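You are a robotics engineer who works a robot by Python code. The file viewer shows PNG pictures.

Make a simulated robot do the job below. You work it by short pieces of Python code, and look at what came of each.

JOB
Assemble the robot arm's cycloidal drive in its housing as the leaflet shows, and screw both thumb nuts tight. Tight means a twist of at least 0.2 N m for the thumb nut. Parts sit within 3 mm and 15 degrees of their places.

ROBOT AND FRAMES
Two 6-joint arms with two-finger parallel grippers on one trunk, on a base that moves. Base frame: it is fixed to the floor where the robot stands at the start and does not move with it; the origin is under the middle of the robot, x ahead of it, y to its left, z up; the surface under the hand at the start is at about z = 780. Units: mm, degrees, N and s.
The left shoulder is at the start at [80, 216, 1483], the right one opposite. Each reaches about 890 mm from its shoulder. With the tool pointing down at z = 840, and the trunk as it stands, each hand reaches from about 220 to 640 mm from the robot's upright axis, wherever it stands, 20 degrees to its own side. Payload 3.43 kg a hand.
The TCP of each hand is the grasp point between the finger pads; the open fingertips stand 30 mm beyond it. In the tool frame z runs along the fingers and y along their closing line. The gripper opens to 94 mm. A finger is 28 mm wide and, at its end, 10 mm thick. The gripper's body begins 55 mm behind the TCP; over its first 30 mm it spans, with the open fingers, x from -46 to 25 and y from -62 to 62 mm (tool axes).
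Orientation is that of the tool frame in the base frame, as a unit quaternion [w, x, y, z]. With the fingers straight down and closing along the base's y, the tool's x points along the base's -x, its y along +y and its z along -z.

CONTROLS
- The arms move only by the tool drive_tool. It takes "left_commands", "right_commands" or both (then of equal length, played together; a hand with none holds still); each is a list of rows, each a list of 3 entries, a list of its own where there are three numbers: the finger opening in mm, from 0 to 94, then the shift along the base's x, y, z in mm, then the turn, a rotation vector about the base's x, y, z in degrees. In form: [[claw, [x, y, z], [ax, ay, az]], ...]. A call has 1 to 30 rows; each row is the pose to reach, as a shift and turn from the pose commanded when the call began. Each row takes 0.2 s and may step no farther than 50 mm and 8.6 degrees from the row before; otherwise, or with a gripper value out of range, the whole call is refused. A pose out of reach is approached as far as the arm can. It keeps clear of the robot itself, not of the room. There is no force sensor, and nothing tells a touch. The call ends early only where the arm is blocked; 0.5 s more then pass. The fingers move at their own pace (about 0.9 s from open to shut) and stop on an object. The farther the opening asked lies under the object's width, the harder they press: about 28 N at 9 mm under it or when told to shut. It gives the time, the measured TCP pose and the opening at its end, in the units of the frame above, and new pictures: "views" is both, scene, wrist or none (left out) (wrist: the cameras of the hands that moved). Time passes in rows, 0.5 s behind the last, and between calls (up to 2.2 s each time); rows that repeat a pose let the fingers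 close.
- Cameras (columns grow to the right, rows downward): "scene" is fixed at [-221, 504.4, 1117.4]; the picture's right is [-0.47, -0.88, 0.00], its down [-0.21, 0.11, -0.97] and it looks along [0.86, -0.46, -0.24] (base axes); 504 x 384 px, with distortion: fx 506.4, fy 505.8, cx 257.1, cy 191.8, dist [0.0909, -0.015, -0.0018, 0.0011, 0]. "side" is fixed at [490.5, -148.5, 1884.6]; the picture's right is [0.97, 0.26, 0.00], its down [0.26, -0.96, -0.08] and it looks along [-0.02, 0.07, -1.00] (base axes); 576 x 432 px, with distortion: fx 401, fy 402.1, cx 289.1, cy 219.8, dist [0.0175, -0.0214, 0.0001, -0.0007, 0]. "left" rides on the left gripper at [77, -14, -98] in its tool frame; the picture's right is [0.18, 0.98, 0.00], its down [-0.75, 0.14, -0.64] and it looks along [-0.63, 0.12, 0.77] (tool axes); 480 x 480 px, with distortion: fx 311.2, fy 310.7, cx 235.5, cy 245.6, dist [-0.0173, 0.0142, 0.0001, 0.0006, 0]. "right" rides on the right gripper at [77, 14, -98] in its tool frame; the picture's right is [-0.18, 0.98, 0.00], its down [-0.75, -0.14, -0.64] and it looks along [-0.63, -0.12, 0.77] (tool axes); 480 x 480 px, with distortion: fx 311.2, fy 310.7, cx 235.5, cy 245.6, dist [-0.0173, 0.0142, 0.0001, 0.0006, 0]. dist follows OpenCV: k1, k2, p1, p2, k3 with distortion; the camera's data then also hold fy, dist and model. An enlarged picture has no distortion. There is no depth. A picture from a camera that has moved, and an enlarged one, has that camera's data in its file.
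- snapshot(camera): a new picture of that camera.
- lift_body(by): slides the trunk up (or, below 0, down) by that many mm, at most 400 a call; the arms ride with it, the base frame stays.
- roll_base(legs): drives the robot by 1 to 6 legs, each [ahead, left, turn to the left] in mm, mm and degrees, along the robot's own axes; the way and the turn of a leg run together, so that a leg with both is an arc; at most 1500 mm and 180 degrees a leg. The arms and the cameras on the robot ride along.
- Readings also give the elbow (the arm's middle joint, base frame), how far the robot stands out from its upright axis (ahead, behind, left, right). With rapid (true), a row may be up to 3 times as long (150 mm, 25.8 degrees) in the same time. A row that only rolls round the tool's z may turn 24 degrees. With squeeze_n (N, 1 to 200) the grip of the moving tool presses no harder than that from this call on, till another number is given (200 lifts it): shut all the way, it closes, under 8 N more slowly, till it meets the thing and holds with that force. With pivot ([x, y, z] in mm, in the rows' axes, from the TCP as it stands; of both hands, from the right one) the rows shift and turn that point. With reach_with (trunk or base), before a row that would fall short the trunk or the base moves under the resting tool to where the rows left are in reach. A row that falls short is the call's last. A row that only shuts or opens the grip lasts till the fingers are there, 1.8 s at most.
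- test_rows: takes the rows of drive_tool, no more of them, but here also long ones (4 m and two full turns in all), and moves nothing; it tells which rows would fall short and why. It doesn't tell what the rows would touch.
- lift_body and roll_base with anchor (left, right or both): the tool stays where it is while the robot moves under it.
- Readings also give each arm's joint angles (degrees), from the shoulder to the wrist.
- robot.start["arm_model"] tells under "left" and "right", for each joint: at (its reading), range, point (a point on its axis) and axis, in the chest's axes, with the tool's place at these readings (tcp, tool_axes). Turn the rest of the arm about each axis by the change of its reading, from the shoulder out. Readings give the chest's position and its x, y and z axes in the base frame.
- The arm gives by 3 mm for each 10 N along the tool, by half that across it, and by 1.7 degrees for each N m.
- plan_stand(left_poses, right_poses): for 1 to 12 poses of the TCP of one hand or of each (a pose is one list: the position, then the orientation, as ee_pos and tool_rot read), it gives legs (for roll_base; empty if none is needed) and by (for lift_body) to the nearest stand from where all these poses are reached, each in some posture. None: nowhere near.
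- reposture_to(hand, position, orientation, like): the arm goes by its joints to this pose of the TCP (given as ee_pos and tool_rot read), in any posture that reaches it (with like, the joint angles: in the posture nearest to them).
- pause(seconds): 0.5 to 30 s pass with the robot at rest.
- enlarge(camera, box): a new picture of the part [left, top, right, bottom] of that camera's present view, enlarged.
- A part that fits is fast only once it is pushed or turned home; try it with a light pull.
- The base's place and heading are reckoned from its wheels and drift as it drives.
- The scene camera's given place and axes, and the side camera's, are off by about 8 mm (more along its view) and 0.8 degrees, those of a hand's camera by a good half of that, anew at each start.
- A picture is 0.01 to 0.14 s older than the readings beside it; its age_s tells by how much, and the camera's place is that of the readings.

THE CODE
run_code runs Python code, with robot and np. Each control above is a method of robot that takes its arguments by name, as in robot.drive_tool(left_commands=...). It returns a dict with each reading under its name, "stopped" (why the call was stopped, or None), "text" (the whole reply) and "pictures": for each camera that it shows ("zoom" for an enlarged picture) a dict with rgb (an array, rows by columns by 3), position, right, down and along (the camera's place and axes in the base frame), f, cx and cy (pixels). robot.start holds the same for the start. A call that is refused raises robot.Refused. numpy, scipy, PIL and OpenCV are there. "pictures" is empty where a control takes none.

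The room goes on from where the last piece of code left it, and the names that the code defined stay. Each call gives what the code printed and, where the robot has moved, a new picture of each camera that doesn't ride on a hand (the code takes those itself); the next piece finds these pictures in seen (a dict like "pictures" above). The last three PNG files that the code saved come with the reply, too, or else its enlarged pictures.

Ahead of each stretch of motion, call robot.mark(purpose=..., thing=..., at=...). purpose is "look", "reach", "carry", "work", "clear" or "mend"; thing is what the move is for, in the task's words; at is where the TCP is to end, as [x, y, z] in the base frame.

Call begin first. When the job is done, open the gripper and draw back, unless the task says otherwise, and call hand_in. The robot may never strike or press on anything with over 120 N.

Request:
begin()

```text
The code runs in /workdir/runs/start0.
time_s: 0.0
left_ee_pos: [533.2, 228.1, 1044.1]
left_tool_rot: [0.0, 0.001, 1.0, 0.0]
left_opening: 94.1
left_joint angles: [1.5, 18.3, 0.0, 96.5, 0.0, -114.9, -1.5]
left_elbow: [228.7, 221.5, 1148.1]
right_ee_pos: [584.1, -257.8, 1068.4]
right_tool_rot: [0.0, 0.0, 1.0, 0.0]
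right_opening: 93.8
right_joint angles: [4.9, 27.5, 0.0, 86.7, 0.0, -114.2, -4.8]
right_elbow: [278.1, -230.4, 1178.8]
trunk travel left (down, up): [-814.0, 26.0]
robot x, y, heading: [-2.1, -0.7, -0.1]
stands out: [630.0, 332.0, 304.0, 320.0]
chest position: [0.4, 0.7, 1481.6]
chest axes: [[1.0, 0.0, -0.0003], [0.0, 1.0, 0.0], [0.0003, 0.0, 1.0]]
at 0 s; pictures: scene, side
```

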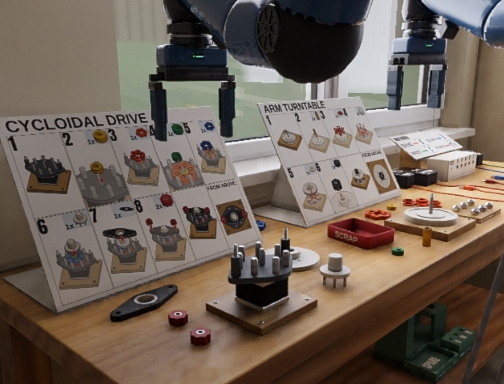

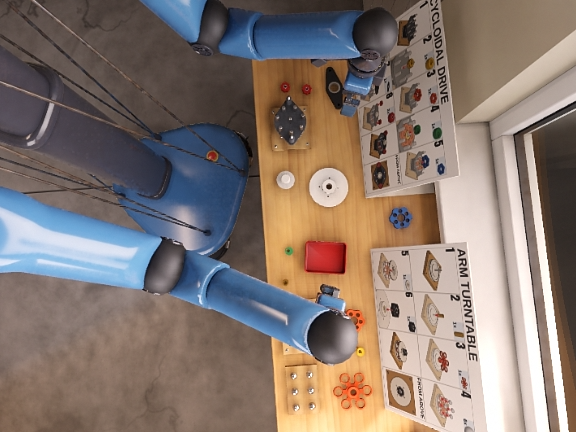

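```python
from PIL import Image
import os
print(os.getcwd())
def save(p,name):
    Image.fromarray(np.asarray(p['rgb']).astype(np.uint8)).save(name)
r=robot.enlarge(camera='scene',box=[0,105,135,215]); save(r['pictures']['zoom'],'a1.png')
print(r['text'])
print({k:(v if k!='rgb' else v.shape) for k,v in r['pictures']['zoom'].items()})
r=robot.enlarge(camera='scene',box=[115,105,250,215]); save(r['pictures']['zoom'],'a2.png')
r=robot.enlarge(camera='scene',box=[20,195,155,315]); save(r['pictures']['zoom'],'a3.png')
print(robot.start.keys())
print(robot.start['arm_model'])
```

```text
/workdir/runs/start0
3.50 times; it has an f, cx and cy of its own
{'position': array([-221. ,  504.4, 1117.4]), 'right': array([-0.471 , -0.8821,  0.    ]), 'down': array([-0.2079,  0.111 , -0.9718]), 'along': array([ 0.8573, -0.4578, -0.2357]), 'f': 1772.9, 'cx': 883.5, 'cy': 301.6, 'age_s': 0.066, 'rgb': (383, 504, 3)}
dict_keys(['stopped', 'text', 'time_s', 'left_ee_pos', 'left_tool_rot', 'left_opening', 'left_joint angles', 'left_elbow', 'right_ee_pos', 'right_tool_rot', 'right_opening', 'right_joint angles', 'right_elbow', 'trunk travel left (down, up)', 'robot x, y, heading', 'stands out', 'chest position', 'chest axes', 'pictures', 'arm_model'])
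{'left': {'at': [1.54, 18.34, 0.0, 96.53, 0.0, -114.88, -1.54], 'range': [[-107.0, 107.0], [-66.0, 124.0], [0.0, 0.0], [2.0, 147.0], [-164.0, 164.0], [-115.0, 115.0], [-172.0, 172.0]], 'point': [[79.6, 215.6, 102.1], [79.6, 215.6, 0.2], [113.8, 216.6, -103.0], [228.8, 219.6, -332.1], [336.5, 222.5, -322.9], [532.4, 227.8, -232.0], [532.4, 227.8, -302.0]], 'axis': [[-0.0003, 0.0, 1.0], [0.0268, -0.9996, 0.0], [0.0, 0.0, 0.0], [0.0268, -0.9996, 0.0], [-0.9068, -0.0244, -0.4209], [0.0269, -0.9996, 0.0], [-0.0003, 0.0, 1.0]], 'slides': [False, False, False, False, False, False, False], 'tcp': [532.4, 227.8, -437.0], 'tool_axes': [[-1.0, 0.0, -0.0003], [0.0, 1.0, 0.0], [0.0003, 0.0, -1.0]]}, 'right': {'at': [4.85, 27.5, 0.0, 86.66, 0.0, -114.16, -4.85], 'range': [[-107.0, 107.0], [-66.0, 124.0], [0.0, 0.0], [2.0, 147.0], [-164.0, 164.0], [-115.0, 115.0], [-172.0, 172.0]], 'point': [[79.6, -215.6, 102.1], [79.6, -215.6, 0.2], [129.7, -219.9, -96.2], [279.2, -232.5, -304.1], [386.6, -241.7, -296.3], [582.9, -258.3, -207.9], [583.0, -258.3, -277.9]], 'axis': [[0.0003, 0.0, -1.0], [-0.0846, -0.9964, 0.0], [0.0, 0.0, 0.0], [-0.0846, -0.9964, 0.0], [0.9091, -0.0772, 0.4095], [-0.0846, -0.9964, 0.0], [0.0002, -0.0001, -1.0]], 'slides': [False, False, False, False, False, False, False], 'tcp': [583.0, -258.3, -412.9], 'tool_axes': [[-1.0, 0.0, -0.0002], [0.0, 1.0, -0.0001], [0.0002, -0.0001, -1.0]]}}
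at 0 s; pictures: a1.png, a2.png, a3.png
```

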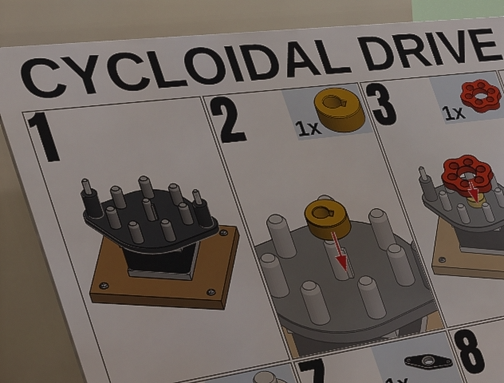

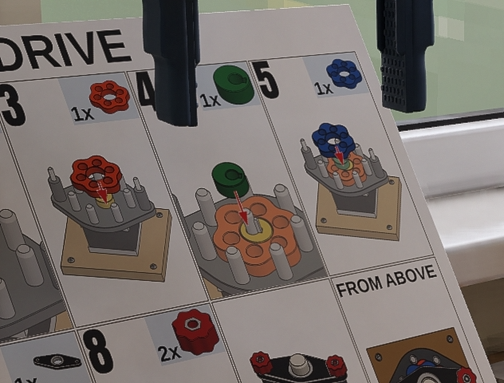

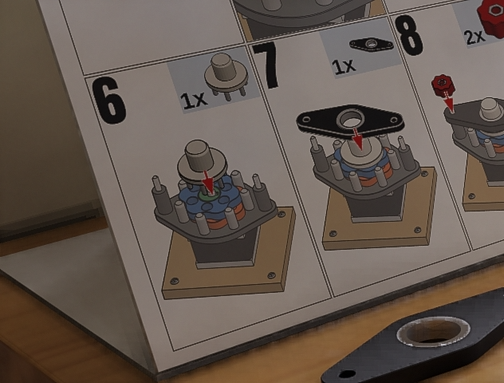

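```python
def zoom(cam,box,name,scale=2):
    r=robot.enlarge(camera=cam,box=box); p=r['pictures']['zoom']
    im=Image.fromarray(np.asarray(p['rgb']).astype(np.uint8))
    if scale!=1: im=im.resize((int(im.width*scale),int(im.height*scale)),Image.LANCZOS)
    im.save(name); return p
p=zoom('scene',[180,180,264,244],'a1.png')
p=zoom('scene',[130,185,214,275],'a2.png')
p=zoom('scene',[60,125,144,210],'a3.png')
```

```text
at 0 s; pictures: a1.png, a2.png, a3.png
```

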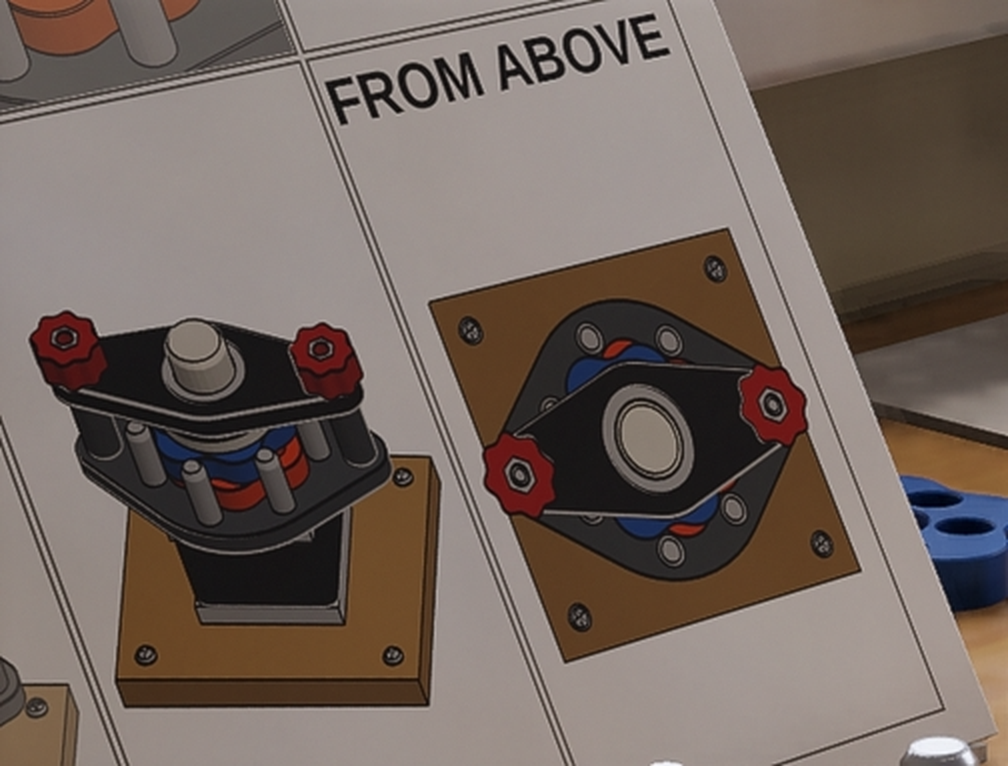

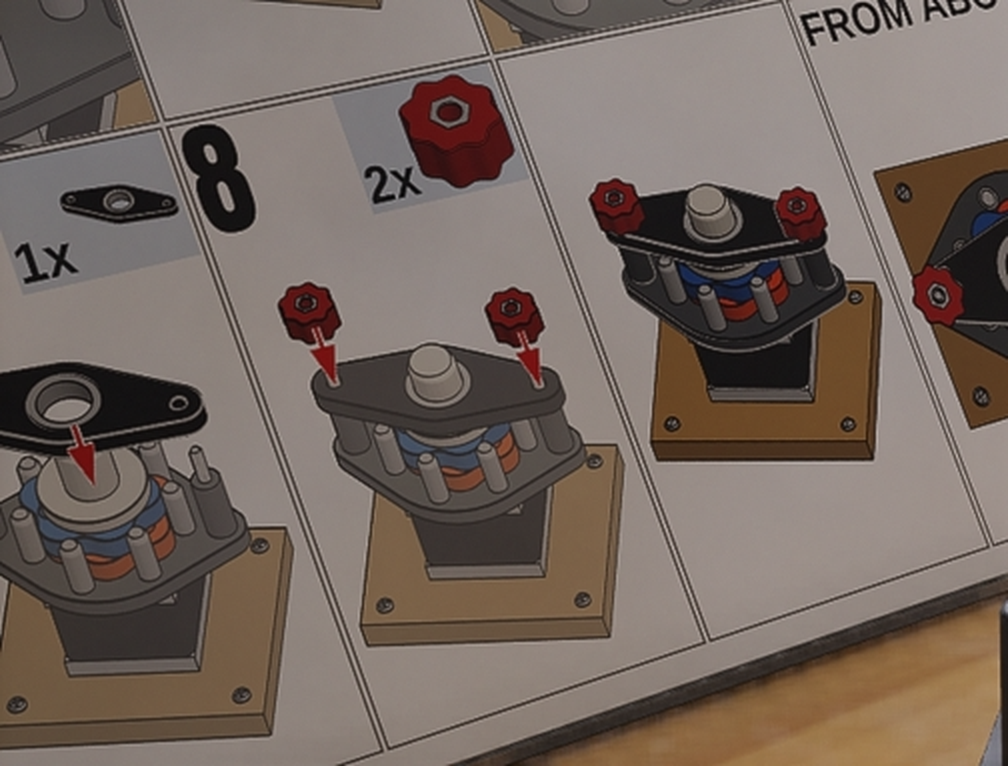

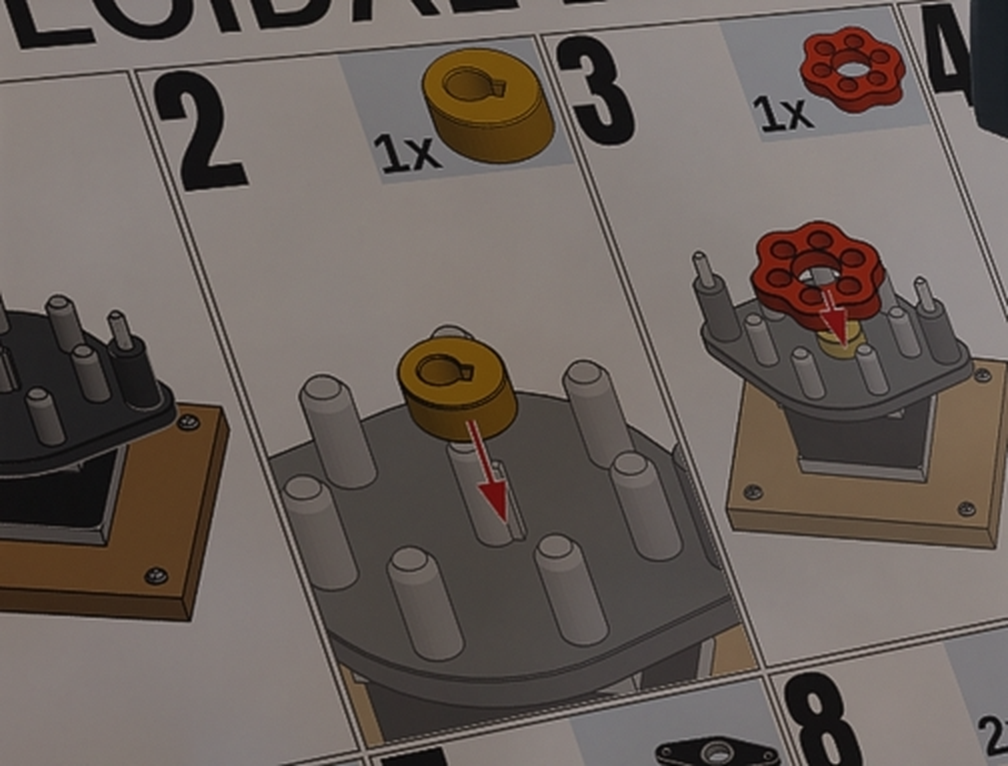

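```python
p=zoom('scene',[145,135,229,199],'a1.png')
p=zoom('scene',[110,135,194,199],'a2.png')
p=zoom('scene',[40,205,144,295],'a3.png')
```

```text
at 0 s; pictures: a1.png, a2.png, a3.png
```

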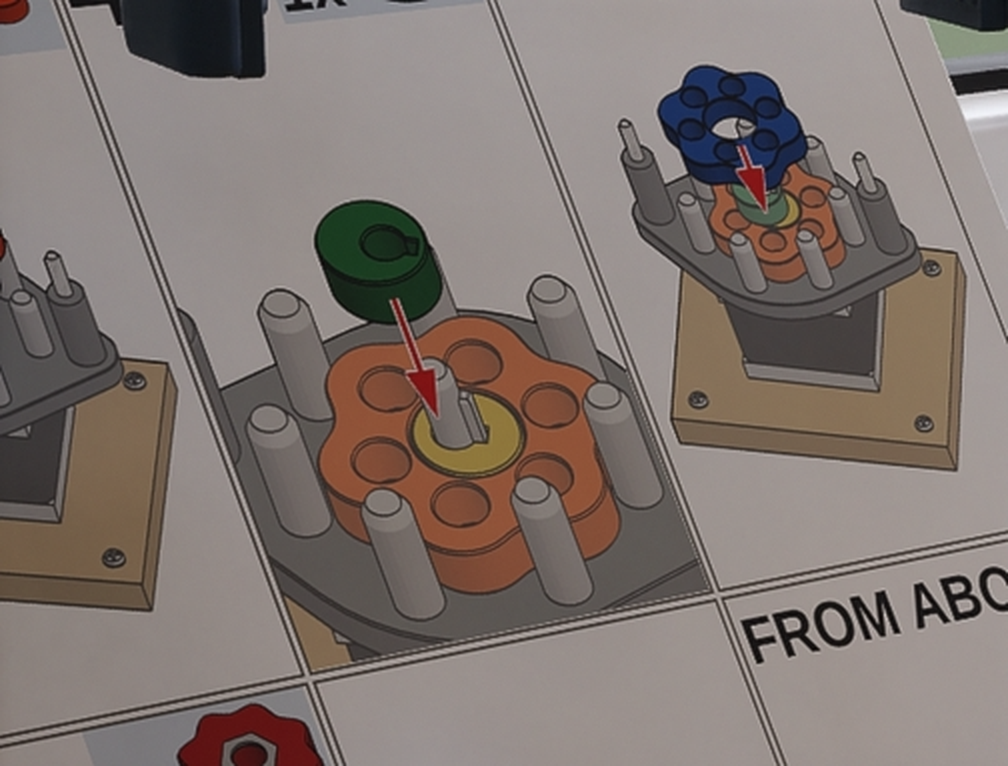

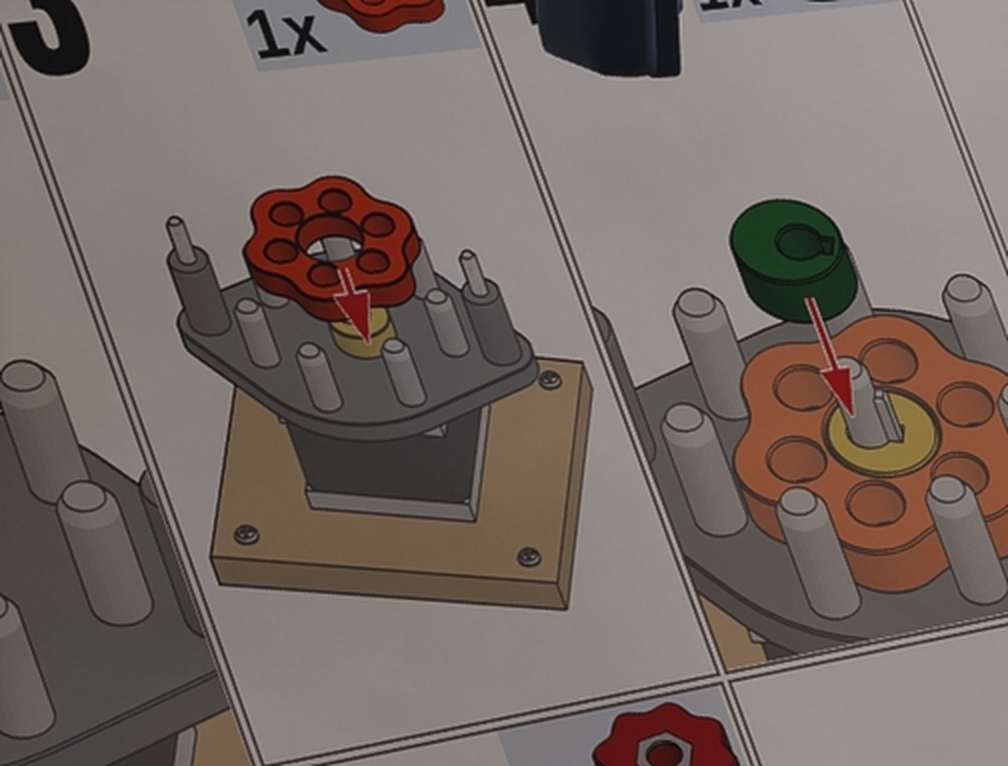

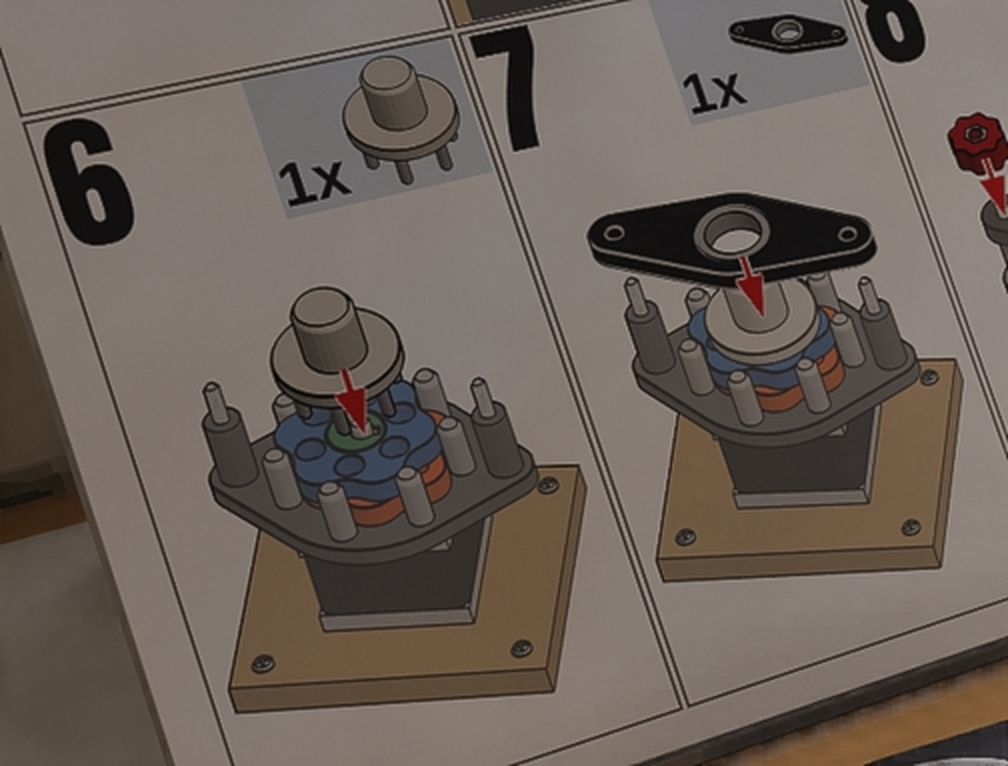

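```python
Z1=zoom('side',[250,70,370,160],'a1.png')
Z2=zoom('side',[260,155,420,275],'a2.png')
Z3=zoom('side',[260,260,420,420],'a3.png')
```

```text
at 0 s; pictures: a1.png, a2.png, a3.png
```

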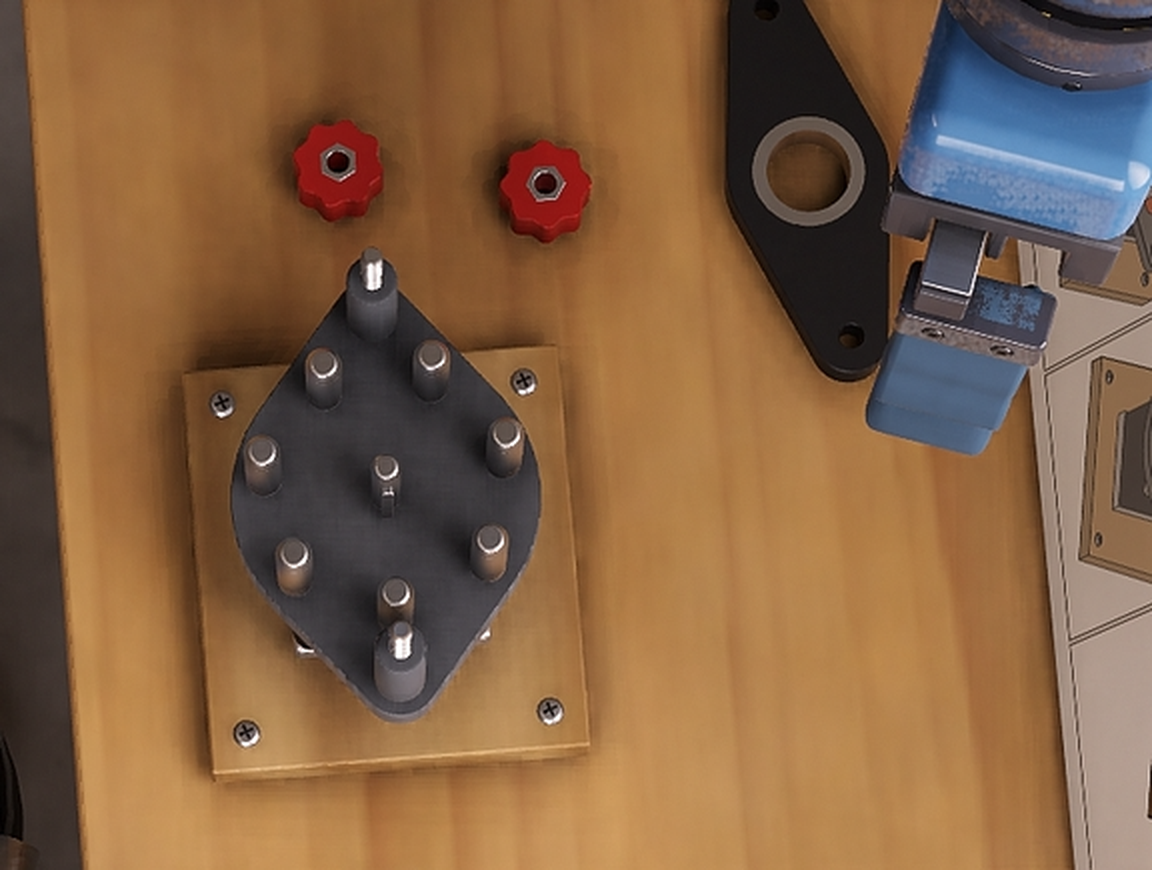

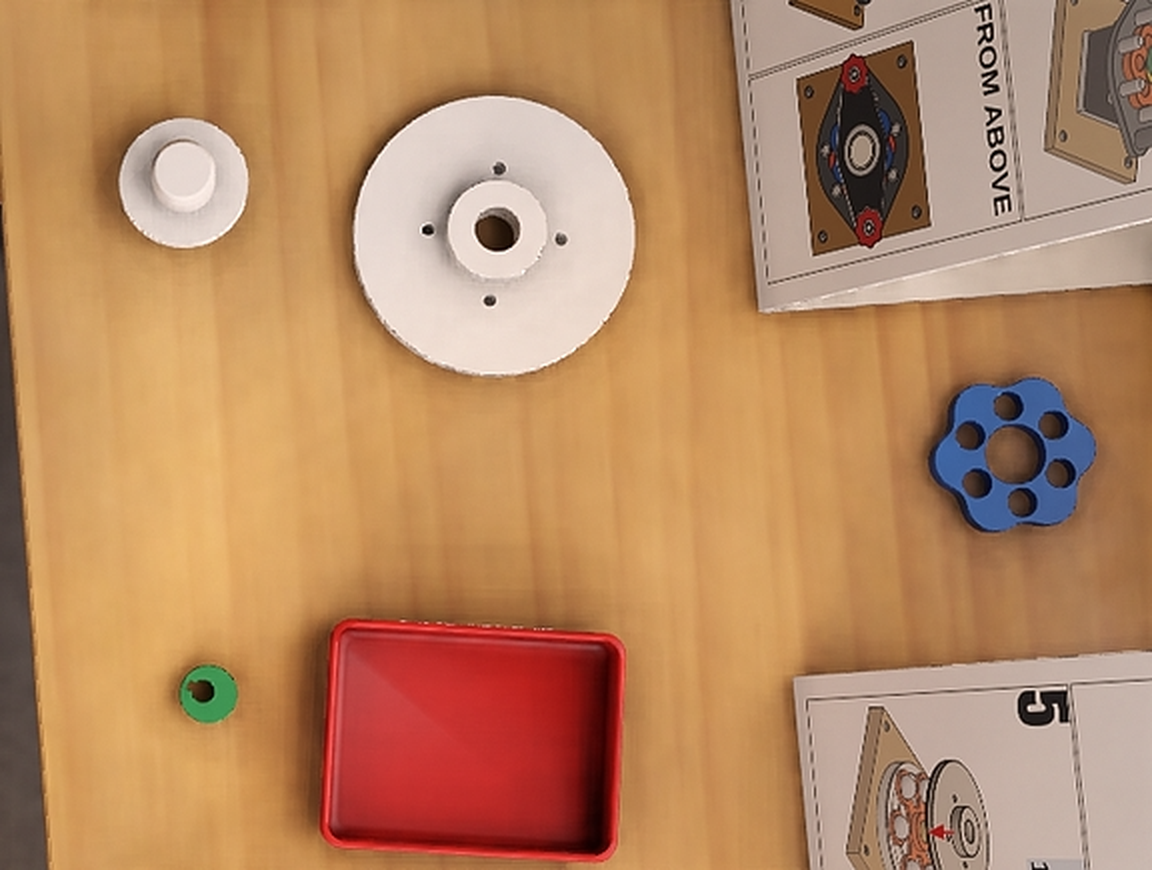

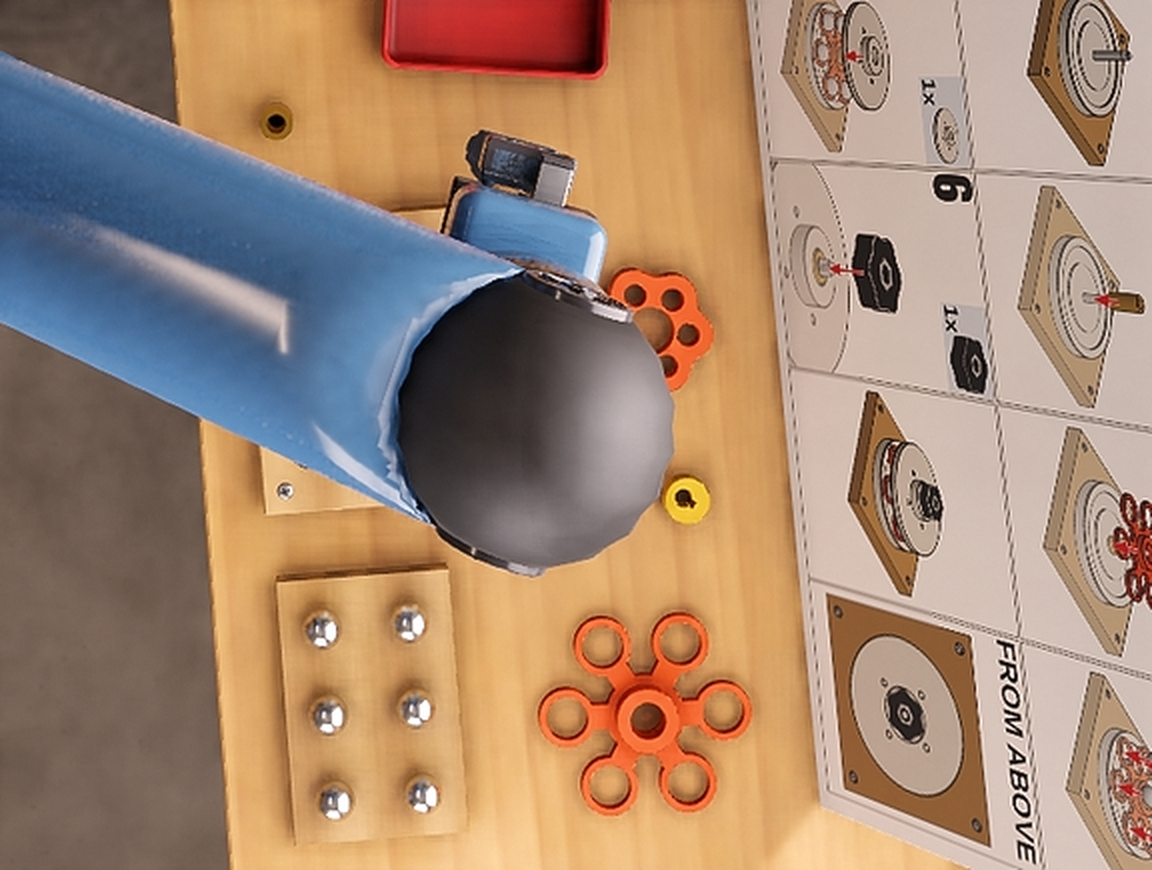

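```python
import cv2
from scipy.spatial.transform import Rotation as Rot
def ray(p,u,v):
    d=np.array(p['along'])+np.array(p['right'])*(u-p['cx'])/p['f']+np.array(p['down'])*(v-p['cy'])/p['f']
    return np.array(p['position'],float),d/np.linalg.norm(d)
def hit(p,u,v,z):
    o,d=ray(p,u,v); return o+d*(z-o[2])/d[2]
def proj(p,X):
    X=np.asarray(X,float)-np.array(p['position']); z=X@np.array(p['along'])
    return np.stack([p['cx']+p['f']*(X@np.array(p['right']))/z,p['cy']+p['f']*(X@np.array(p['down']))/z],-1)
def show(p,name,scale=2):
    im=Image.fromarray(np.asarray(p['rgb']).astype(np.uint8))
    if scale!=1: im=im.resize((int(im.width*scale),int(im.height*scale)),Image.LANCZOS)
    im.save(name)
L0=robot.snapshot(camera='left')['pictures']['left']; R0=robot.snapshot(camera='right')['pictures']['right']
show(L0,'a1.png'); show(R0,'a2.png')
print({k:v for k,v in L0.items() if k!='rgb'})
print({k:v for k,v in Z1.items() if k!='rgb'})
for n,Z,u,v,z in [('shaft',Z1,386,468,860),('nut1',Z1,338,162,795),('nut2',Z1,546,183,795),('cap',Z1,808,171,788),('out',Z2,183,170,820),('green',Z2,209,694,792),('blue',Z2,1014,454,792),('red',Z3,652,328,792),('yellow',Z3,687,499,792)]:
    print(n,hit(Z,u/2,v/2,z).round(1))
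p=zoom('scene',[190,220,360,350],'a3.png')
```

```text
{'position': array([ 454.3,  213.4, 1142.5]), 'right': array([-1.852e-01,  9.827e-01, -1.000e-04]), 'down': array([0.7534, 0.142 , 0.6421]), 'along': array([ 0.6309,  0.1188, -0.7666]), 'f': 311.2, 'cx': 235.5, 'cy': 245.6, 'fy': 310.7, 'dist': array([-0.0173,  0.0142,  0.0001,  0.0006,  0.    ]), 'model': 'radial', 'age_s': 0.02}
{'position': array([ 490.5, -148.5, 1884.6]), 'right': array([0.9664, 0.257 , 0.    ]), 'down': array([ 0.2563, -0.9637, -0.0753]), 'along': array([-0.0193,  0.0727, -0.9972]), 'f': 1925.9, 'cx': 187.7, 'cy': 718.7, 'age_s': 0.096}
shaft [405.5 182.4 860. ]
nut1 [363.2 287.8 795. ]
nut2 [423.3 297.3 795. ]
cap [496.1 323.3 788. ]
out [431.7  34.6 820. ]
green [ 491.1 -150.9  792. ]
blue [762.8  15.3 792. ]
red [ 706.4 -284.1  792. ]
yellow [ 743.  -359.2  792. ]
at 0 s; pictures: a1.png, a2.png, a3.png
```

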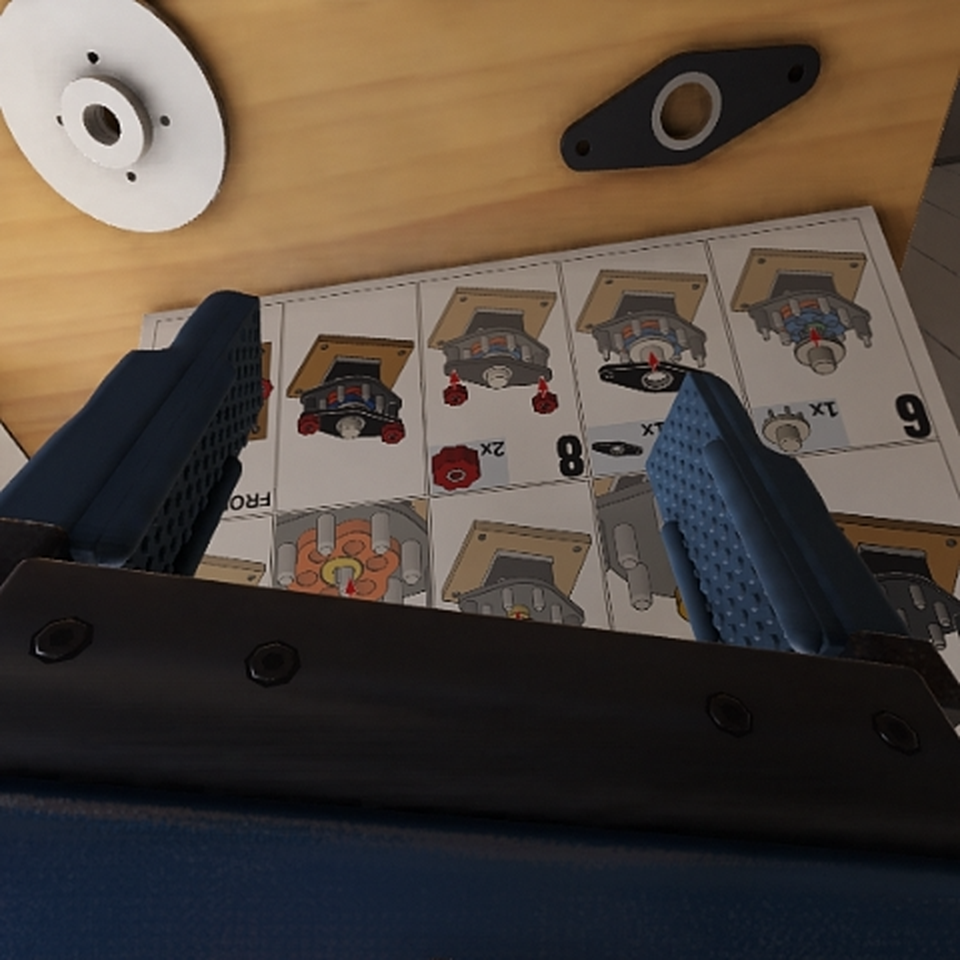

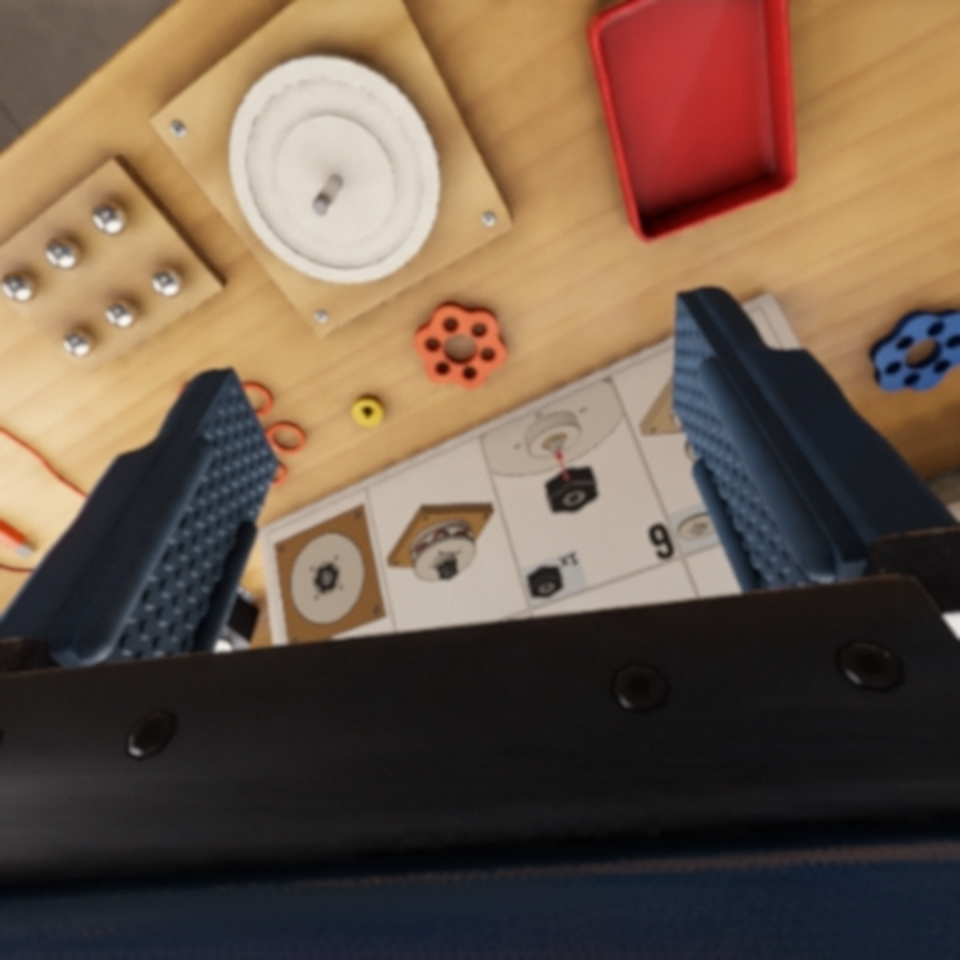

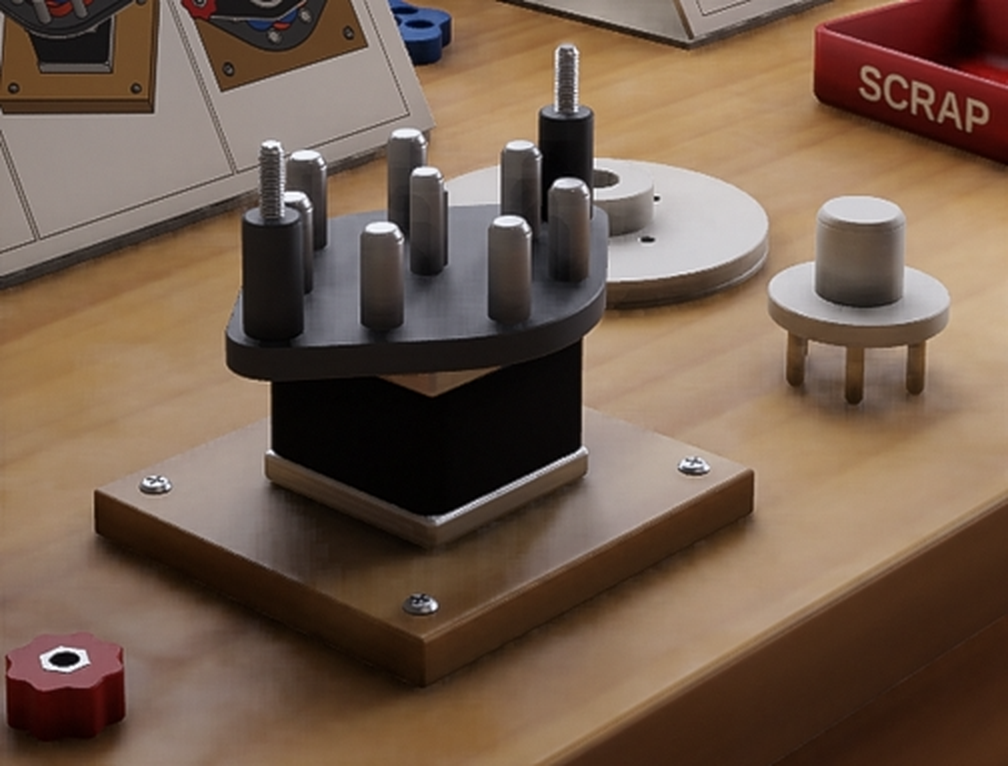

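```python
S_h=zoom('side',[242,86,338,158],'a1.png')
S_g=zoom('side',[241,215,337,287],'a2.png')
S_b=zoom('side',[352,182,448,254],'a3.png')
for Z in (S_h,S_g,S_b): print({k:v for k,v in Z.items() if k in('f','cx','cy')},Z['rgb'].shape)
print('edge',hit(Z1,25/2,0,780),hit(Z1,85/2,869/2,780),hit(Z3,230/2,869/2,780))
P=robot.start['pictures']['side']
for u,v in [(250,165),(232,130),(195,123),(225,255),(243,210),(117,190)]:
    print(u,v,hit(P,u,v,150).round(),hit(P,u,v,280).round())
```

```text
{'f': 2408.6, 'cx': 282.3, 'cy': 802.5} (435, 576, 3)
{'f': 2406.6, 'cx': 288.4, 'cy': 30.8} (435, 576, 3)
{'f': 2410.6, 'cx': -378.1, 'cy': 228.5} (435, 576, 3)
edge [259.27723462 317.63019528 780.        ] [344.89669046  70.53468163 780.        ] [ 573.97542548 -589.35585104  780.        ]
250 165 [229. 167. 150.] [249. 143. 280.]
232 130 [111. 297. 150.] [140. 264. 280.]
195 123 [-55. 286. 150.] [-14. 253. 280.]
225 255 [ 229. -240.  150.] [ 249. -233.  280.]
243 210 [252. -32. 150.] [270. -41. 280.]
117 190 [-302.  -89.  150.] [-243.  -93.  280.]
at 0 s; pictures: a1.png, a2.png, a3.png
```

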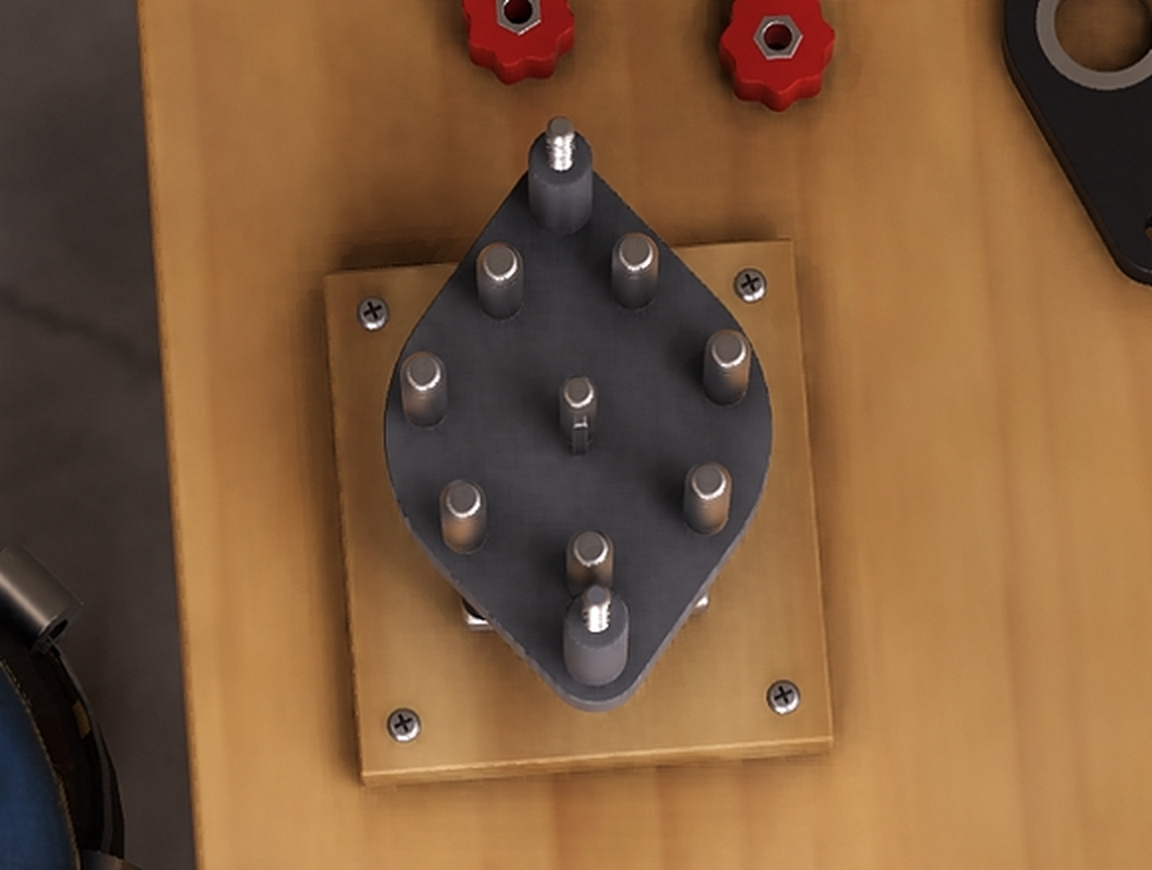

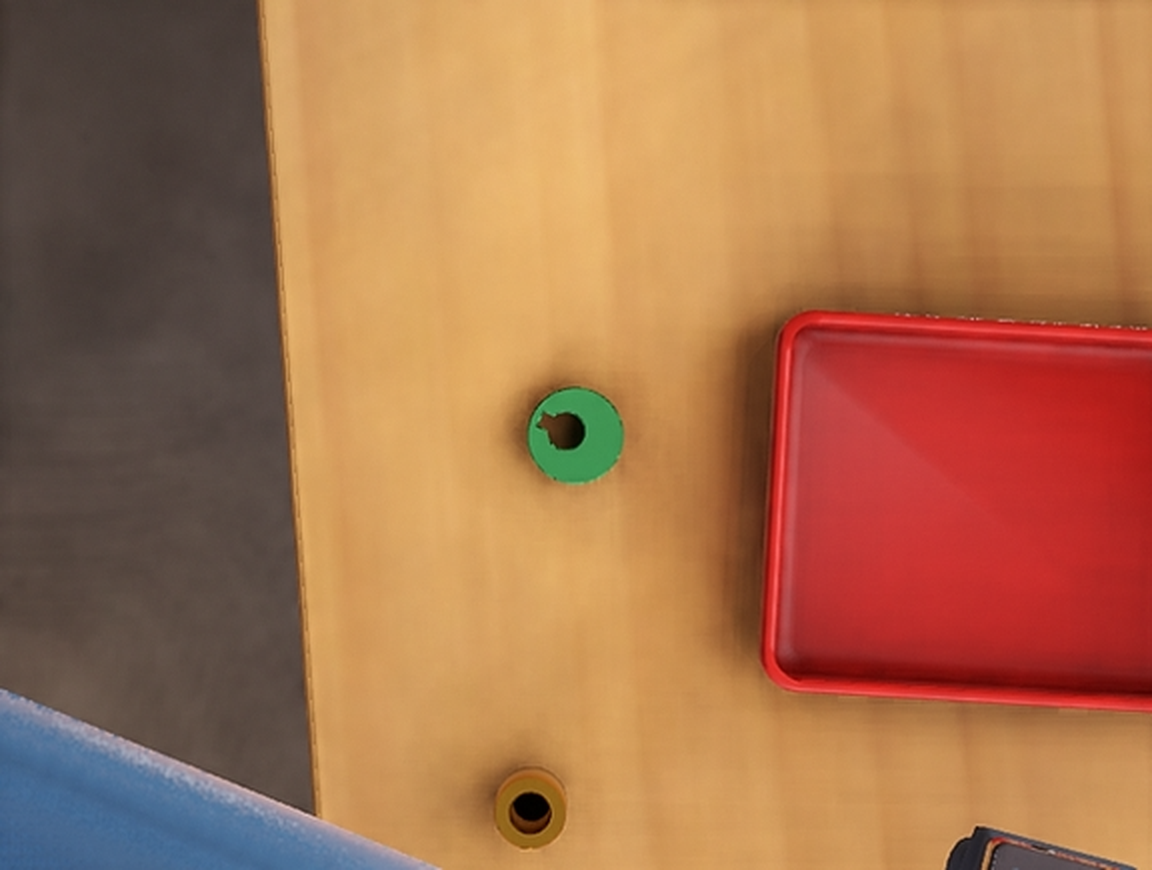

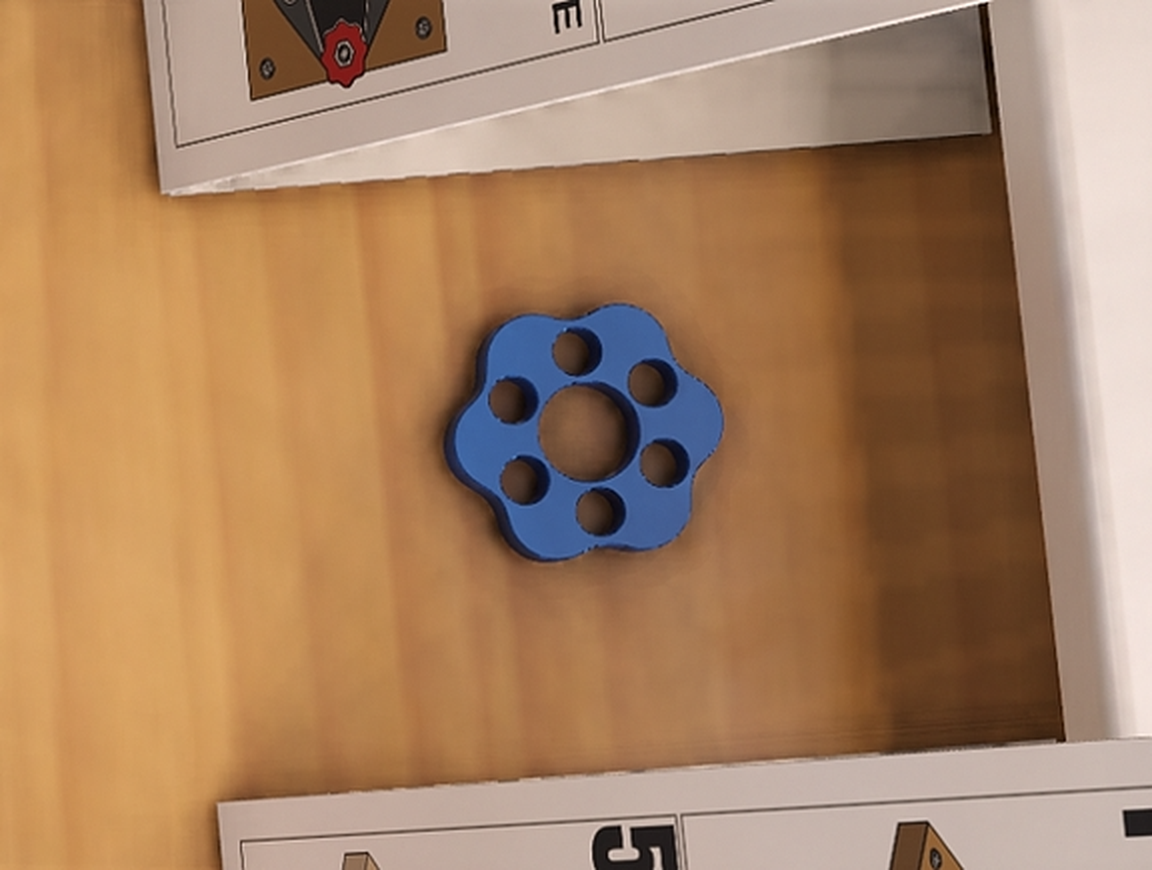

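```python
R_a=zoom('right',[165,140,265,240],'a1.png')
C_h=zoom('scene',[220,222,304,286],'a2.png')
C_o=zoom('scene',[296,236,380,300],'a3.png')
```

```text
at 0 s; pictures: a1.png, a2.png, a3.png
```

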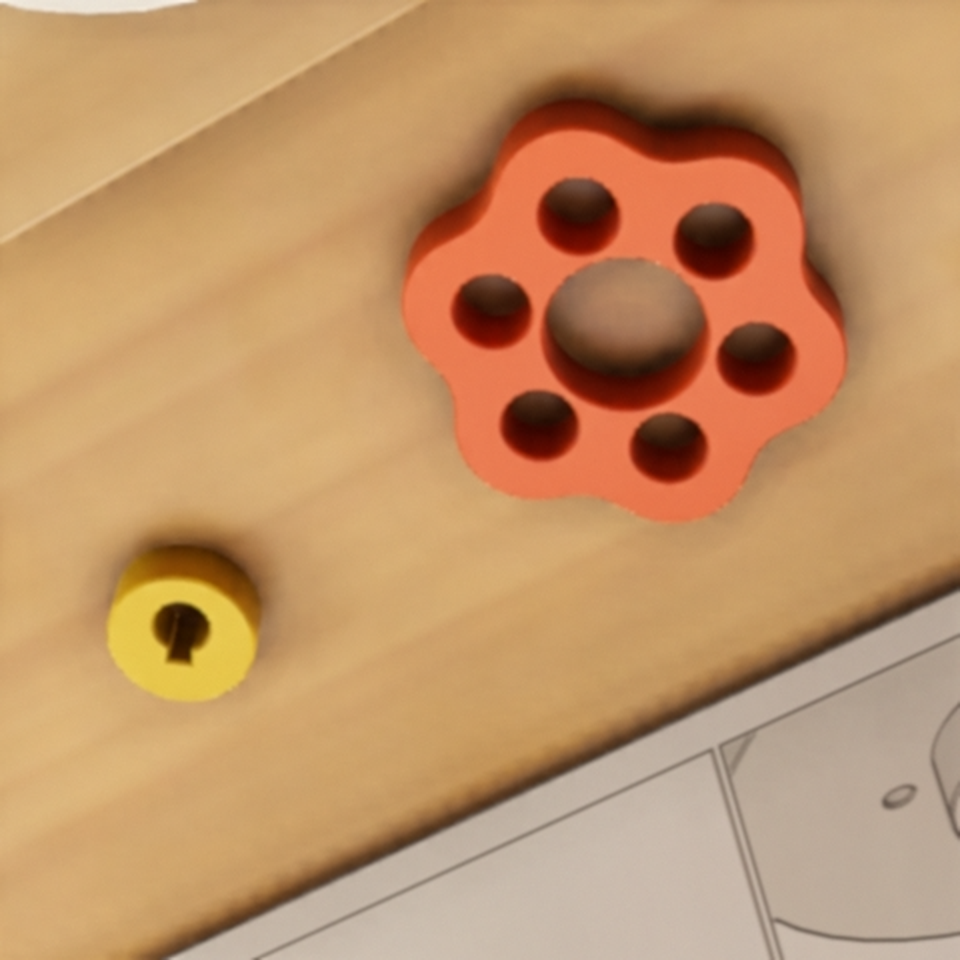

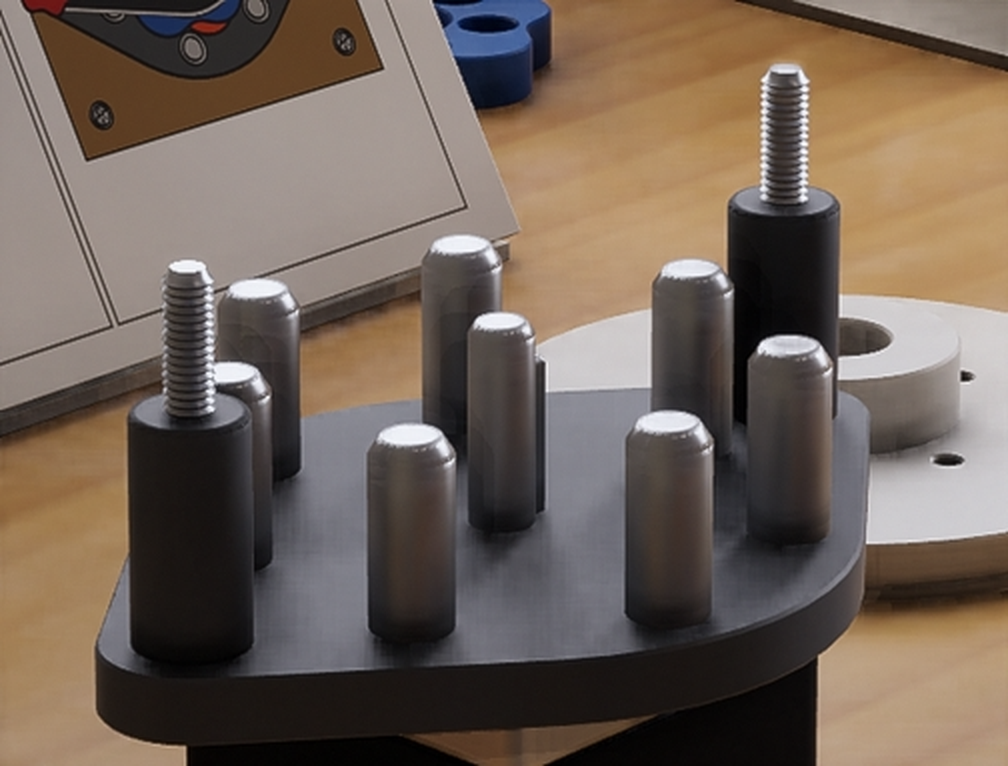

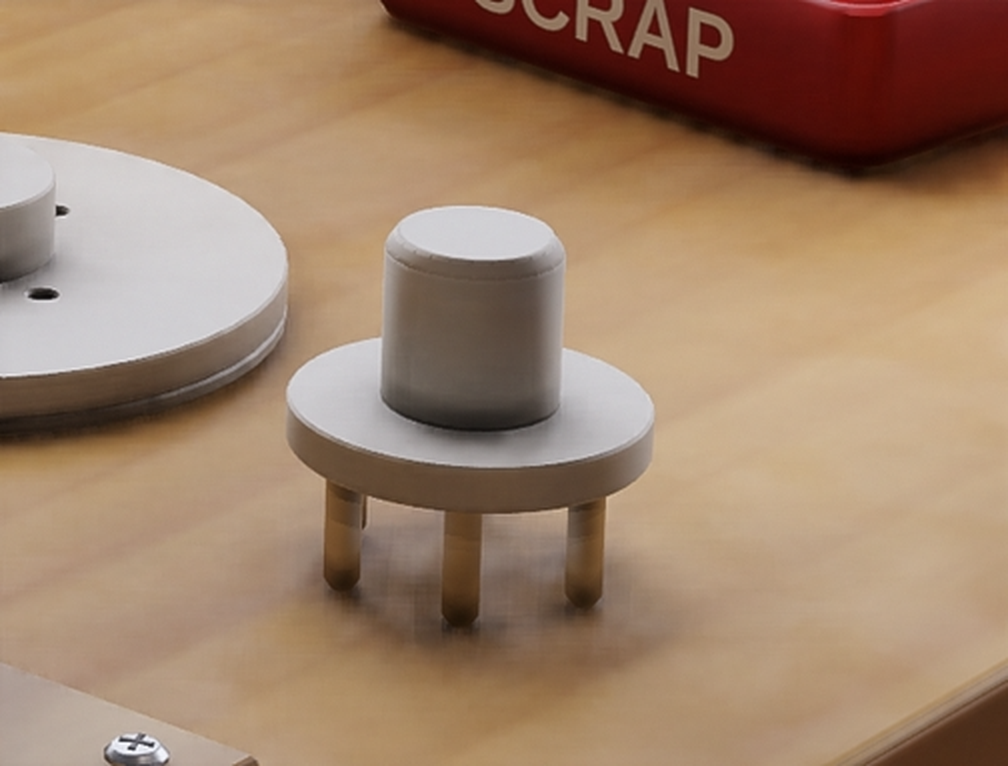

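```python
C_b=zoom('scene',[200,280,326,350],'a1.png')
C_c=zoom('scene',[100,275,220,355],'a2.png')
C_r=zoom('scene',[355,185,480,265],'a3.png')
print(C_b['rgb'].shape,C_c['rgb'].shape,C_r['rgb'].shape)
```

```text
(383, 504, 3) (383, 504, 3) (383, 504, 3)
at 0 s; pictures: a1.png, a2.png, a3.png
```

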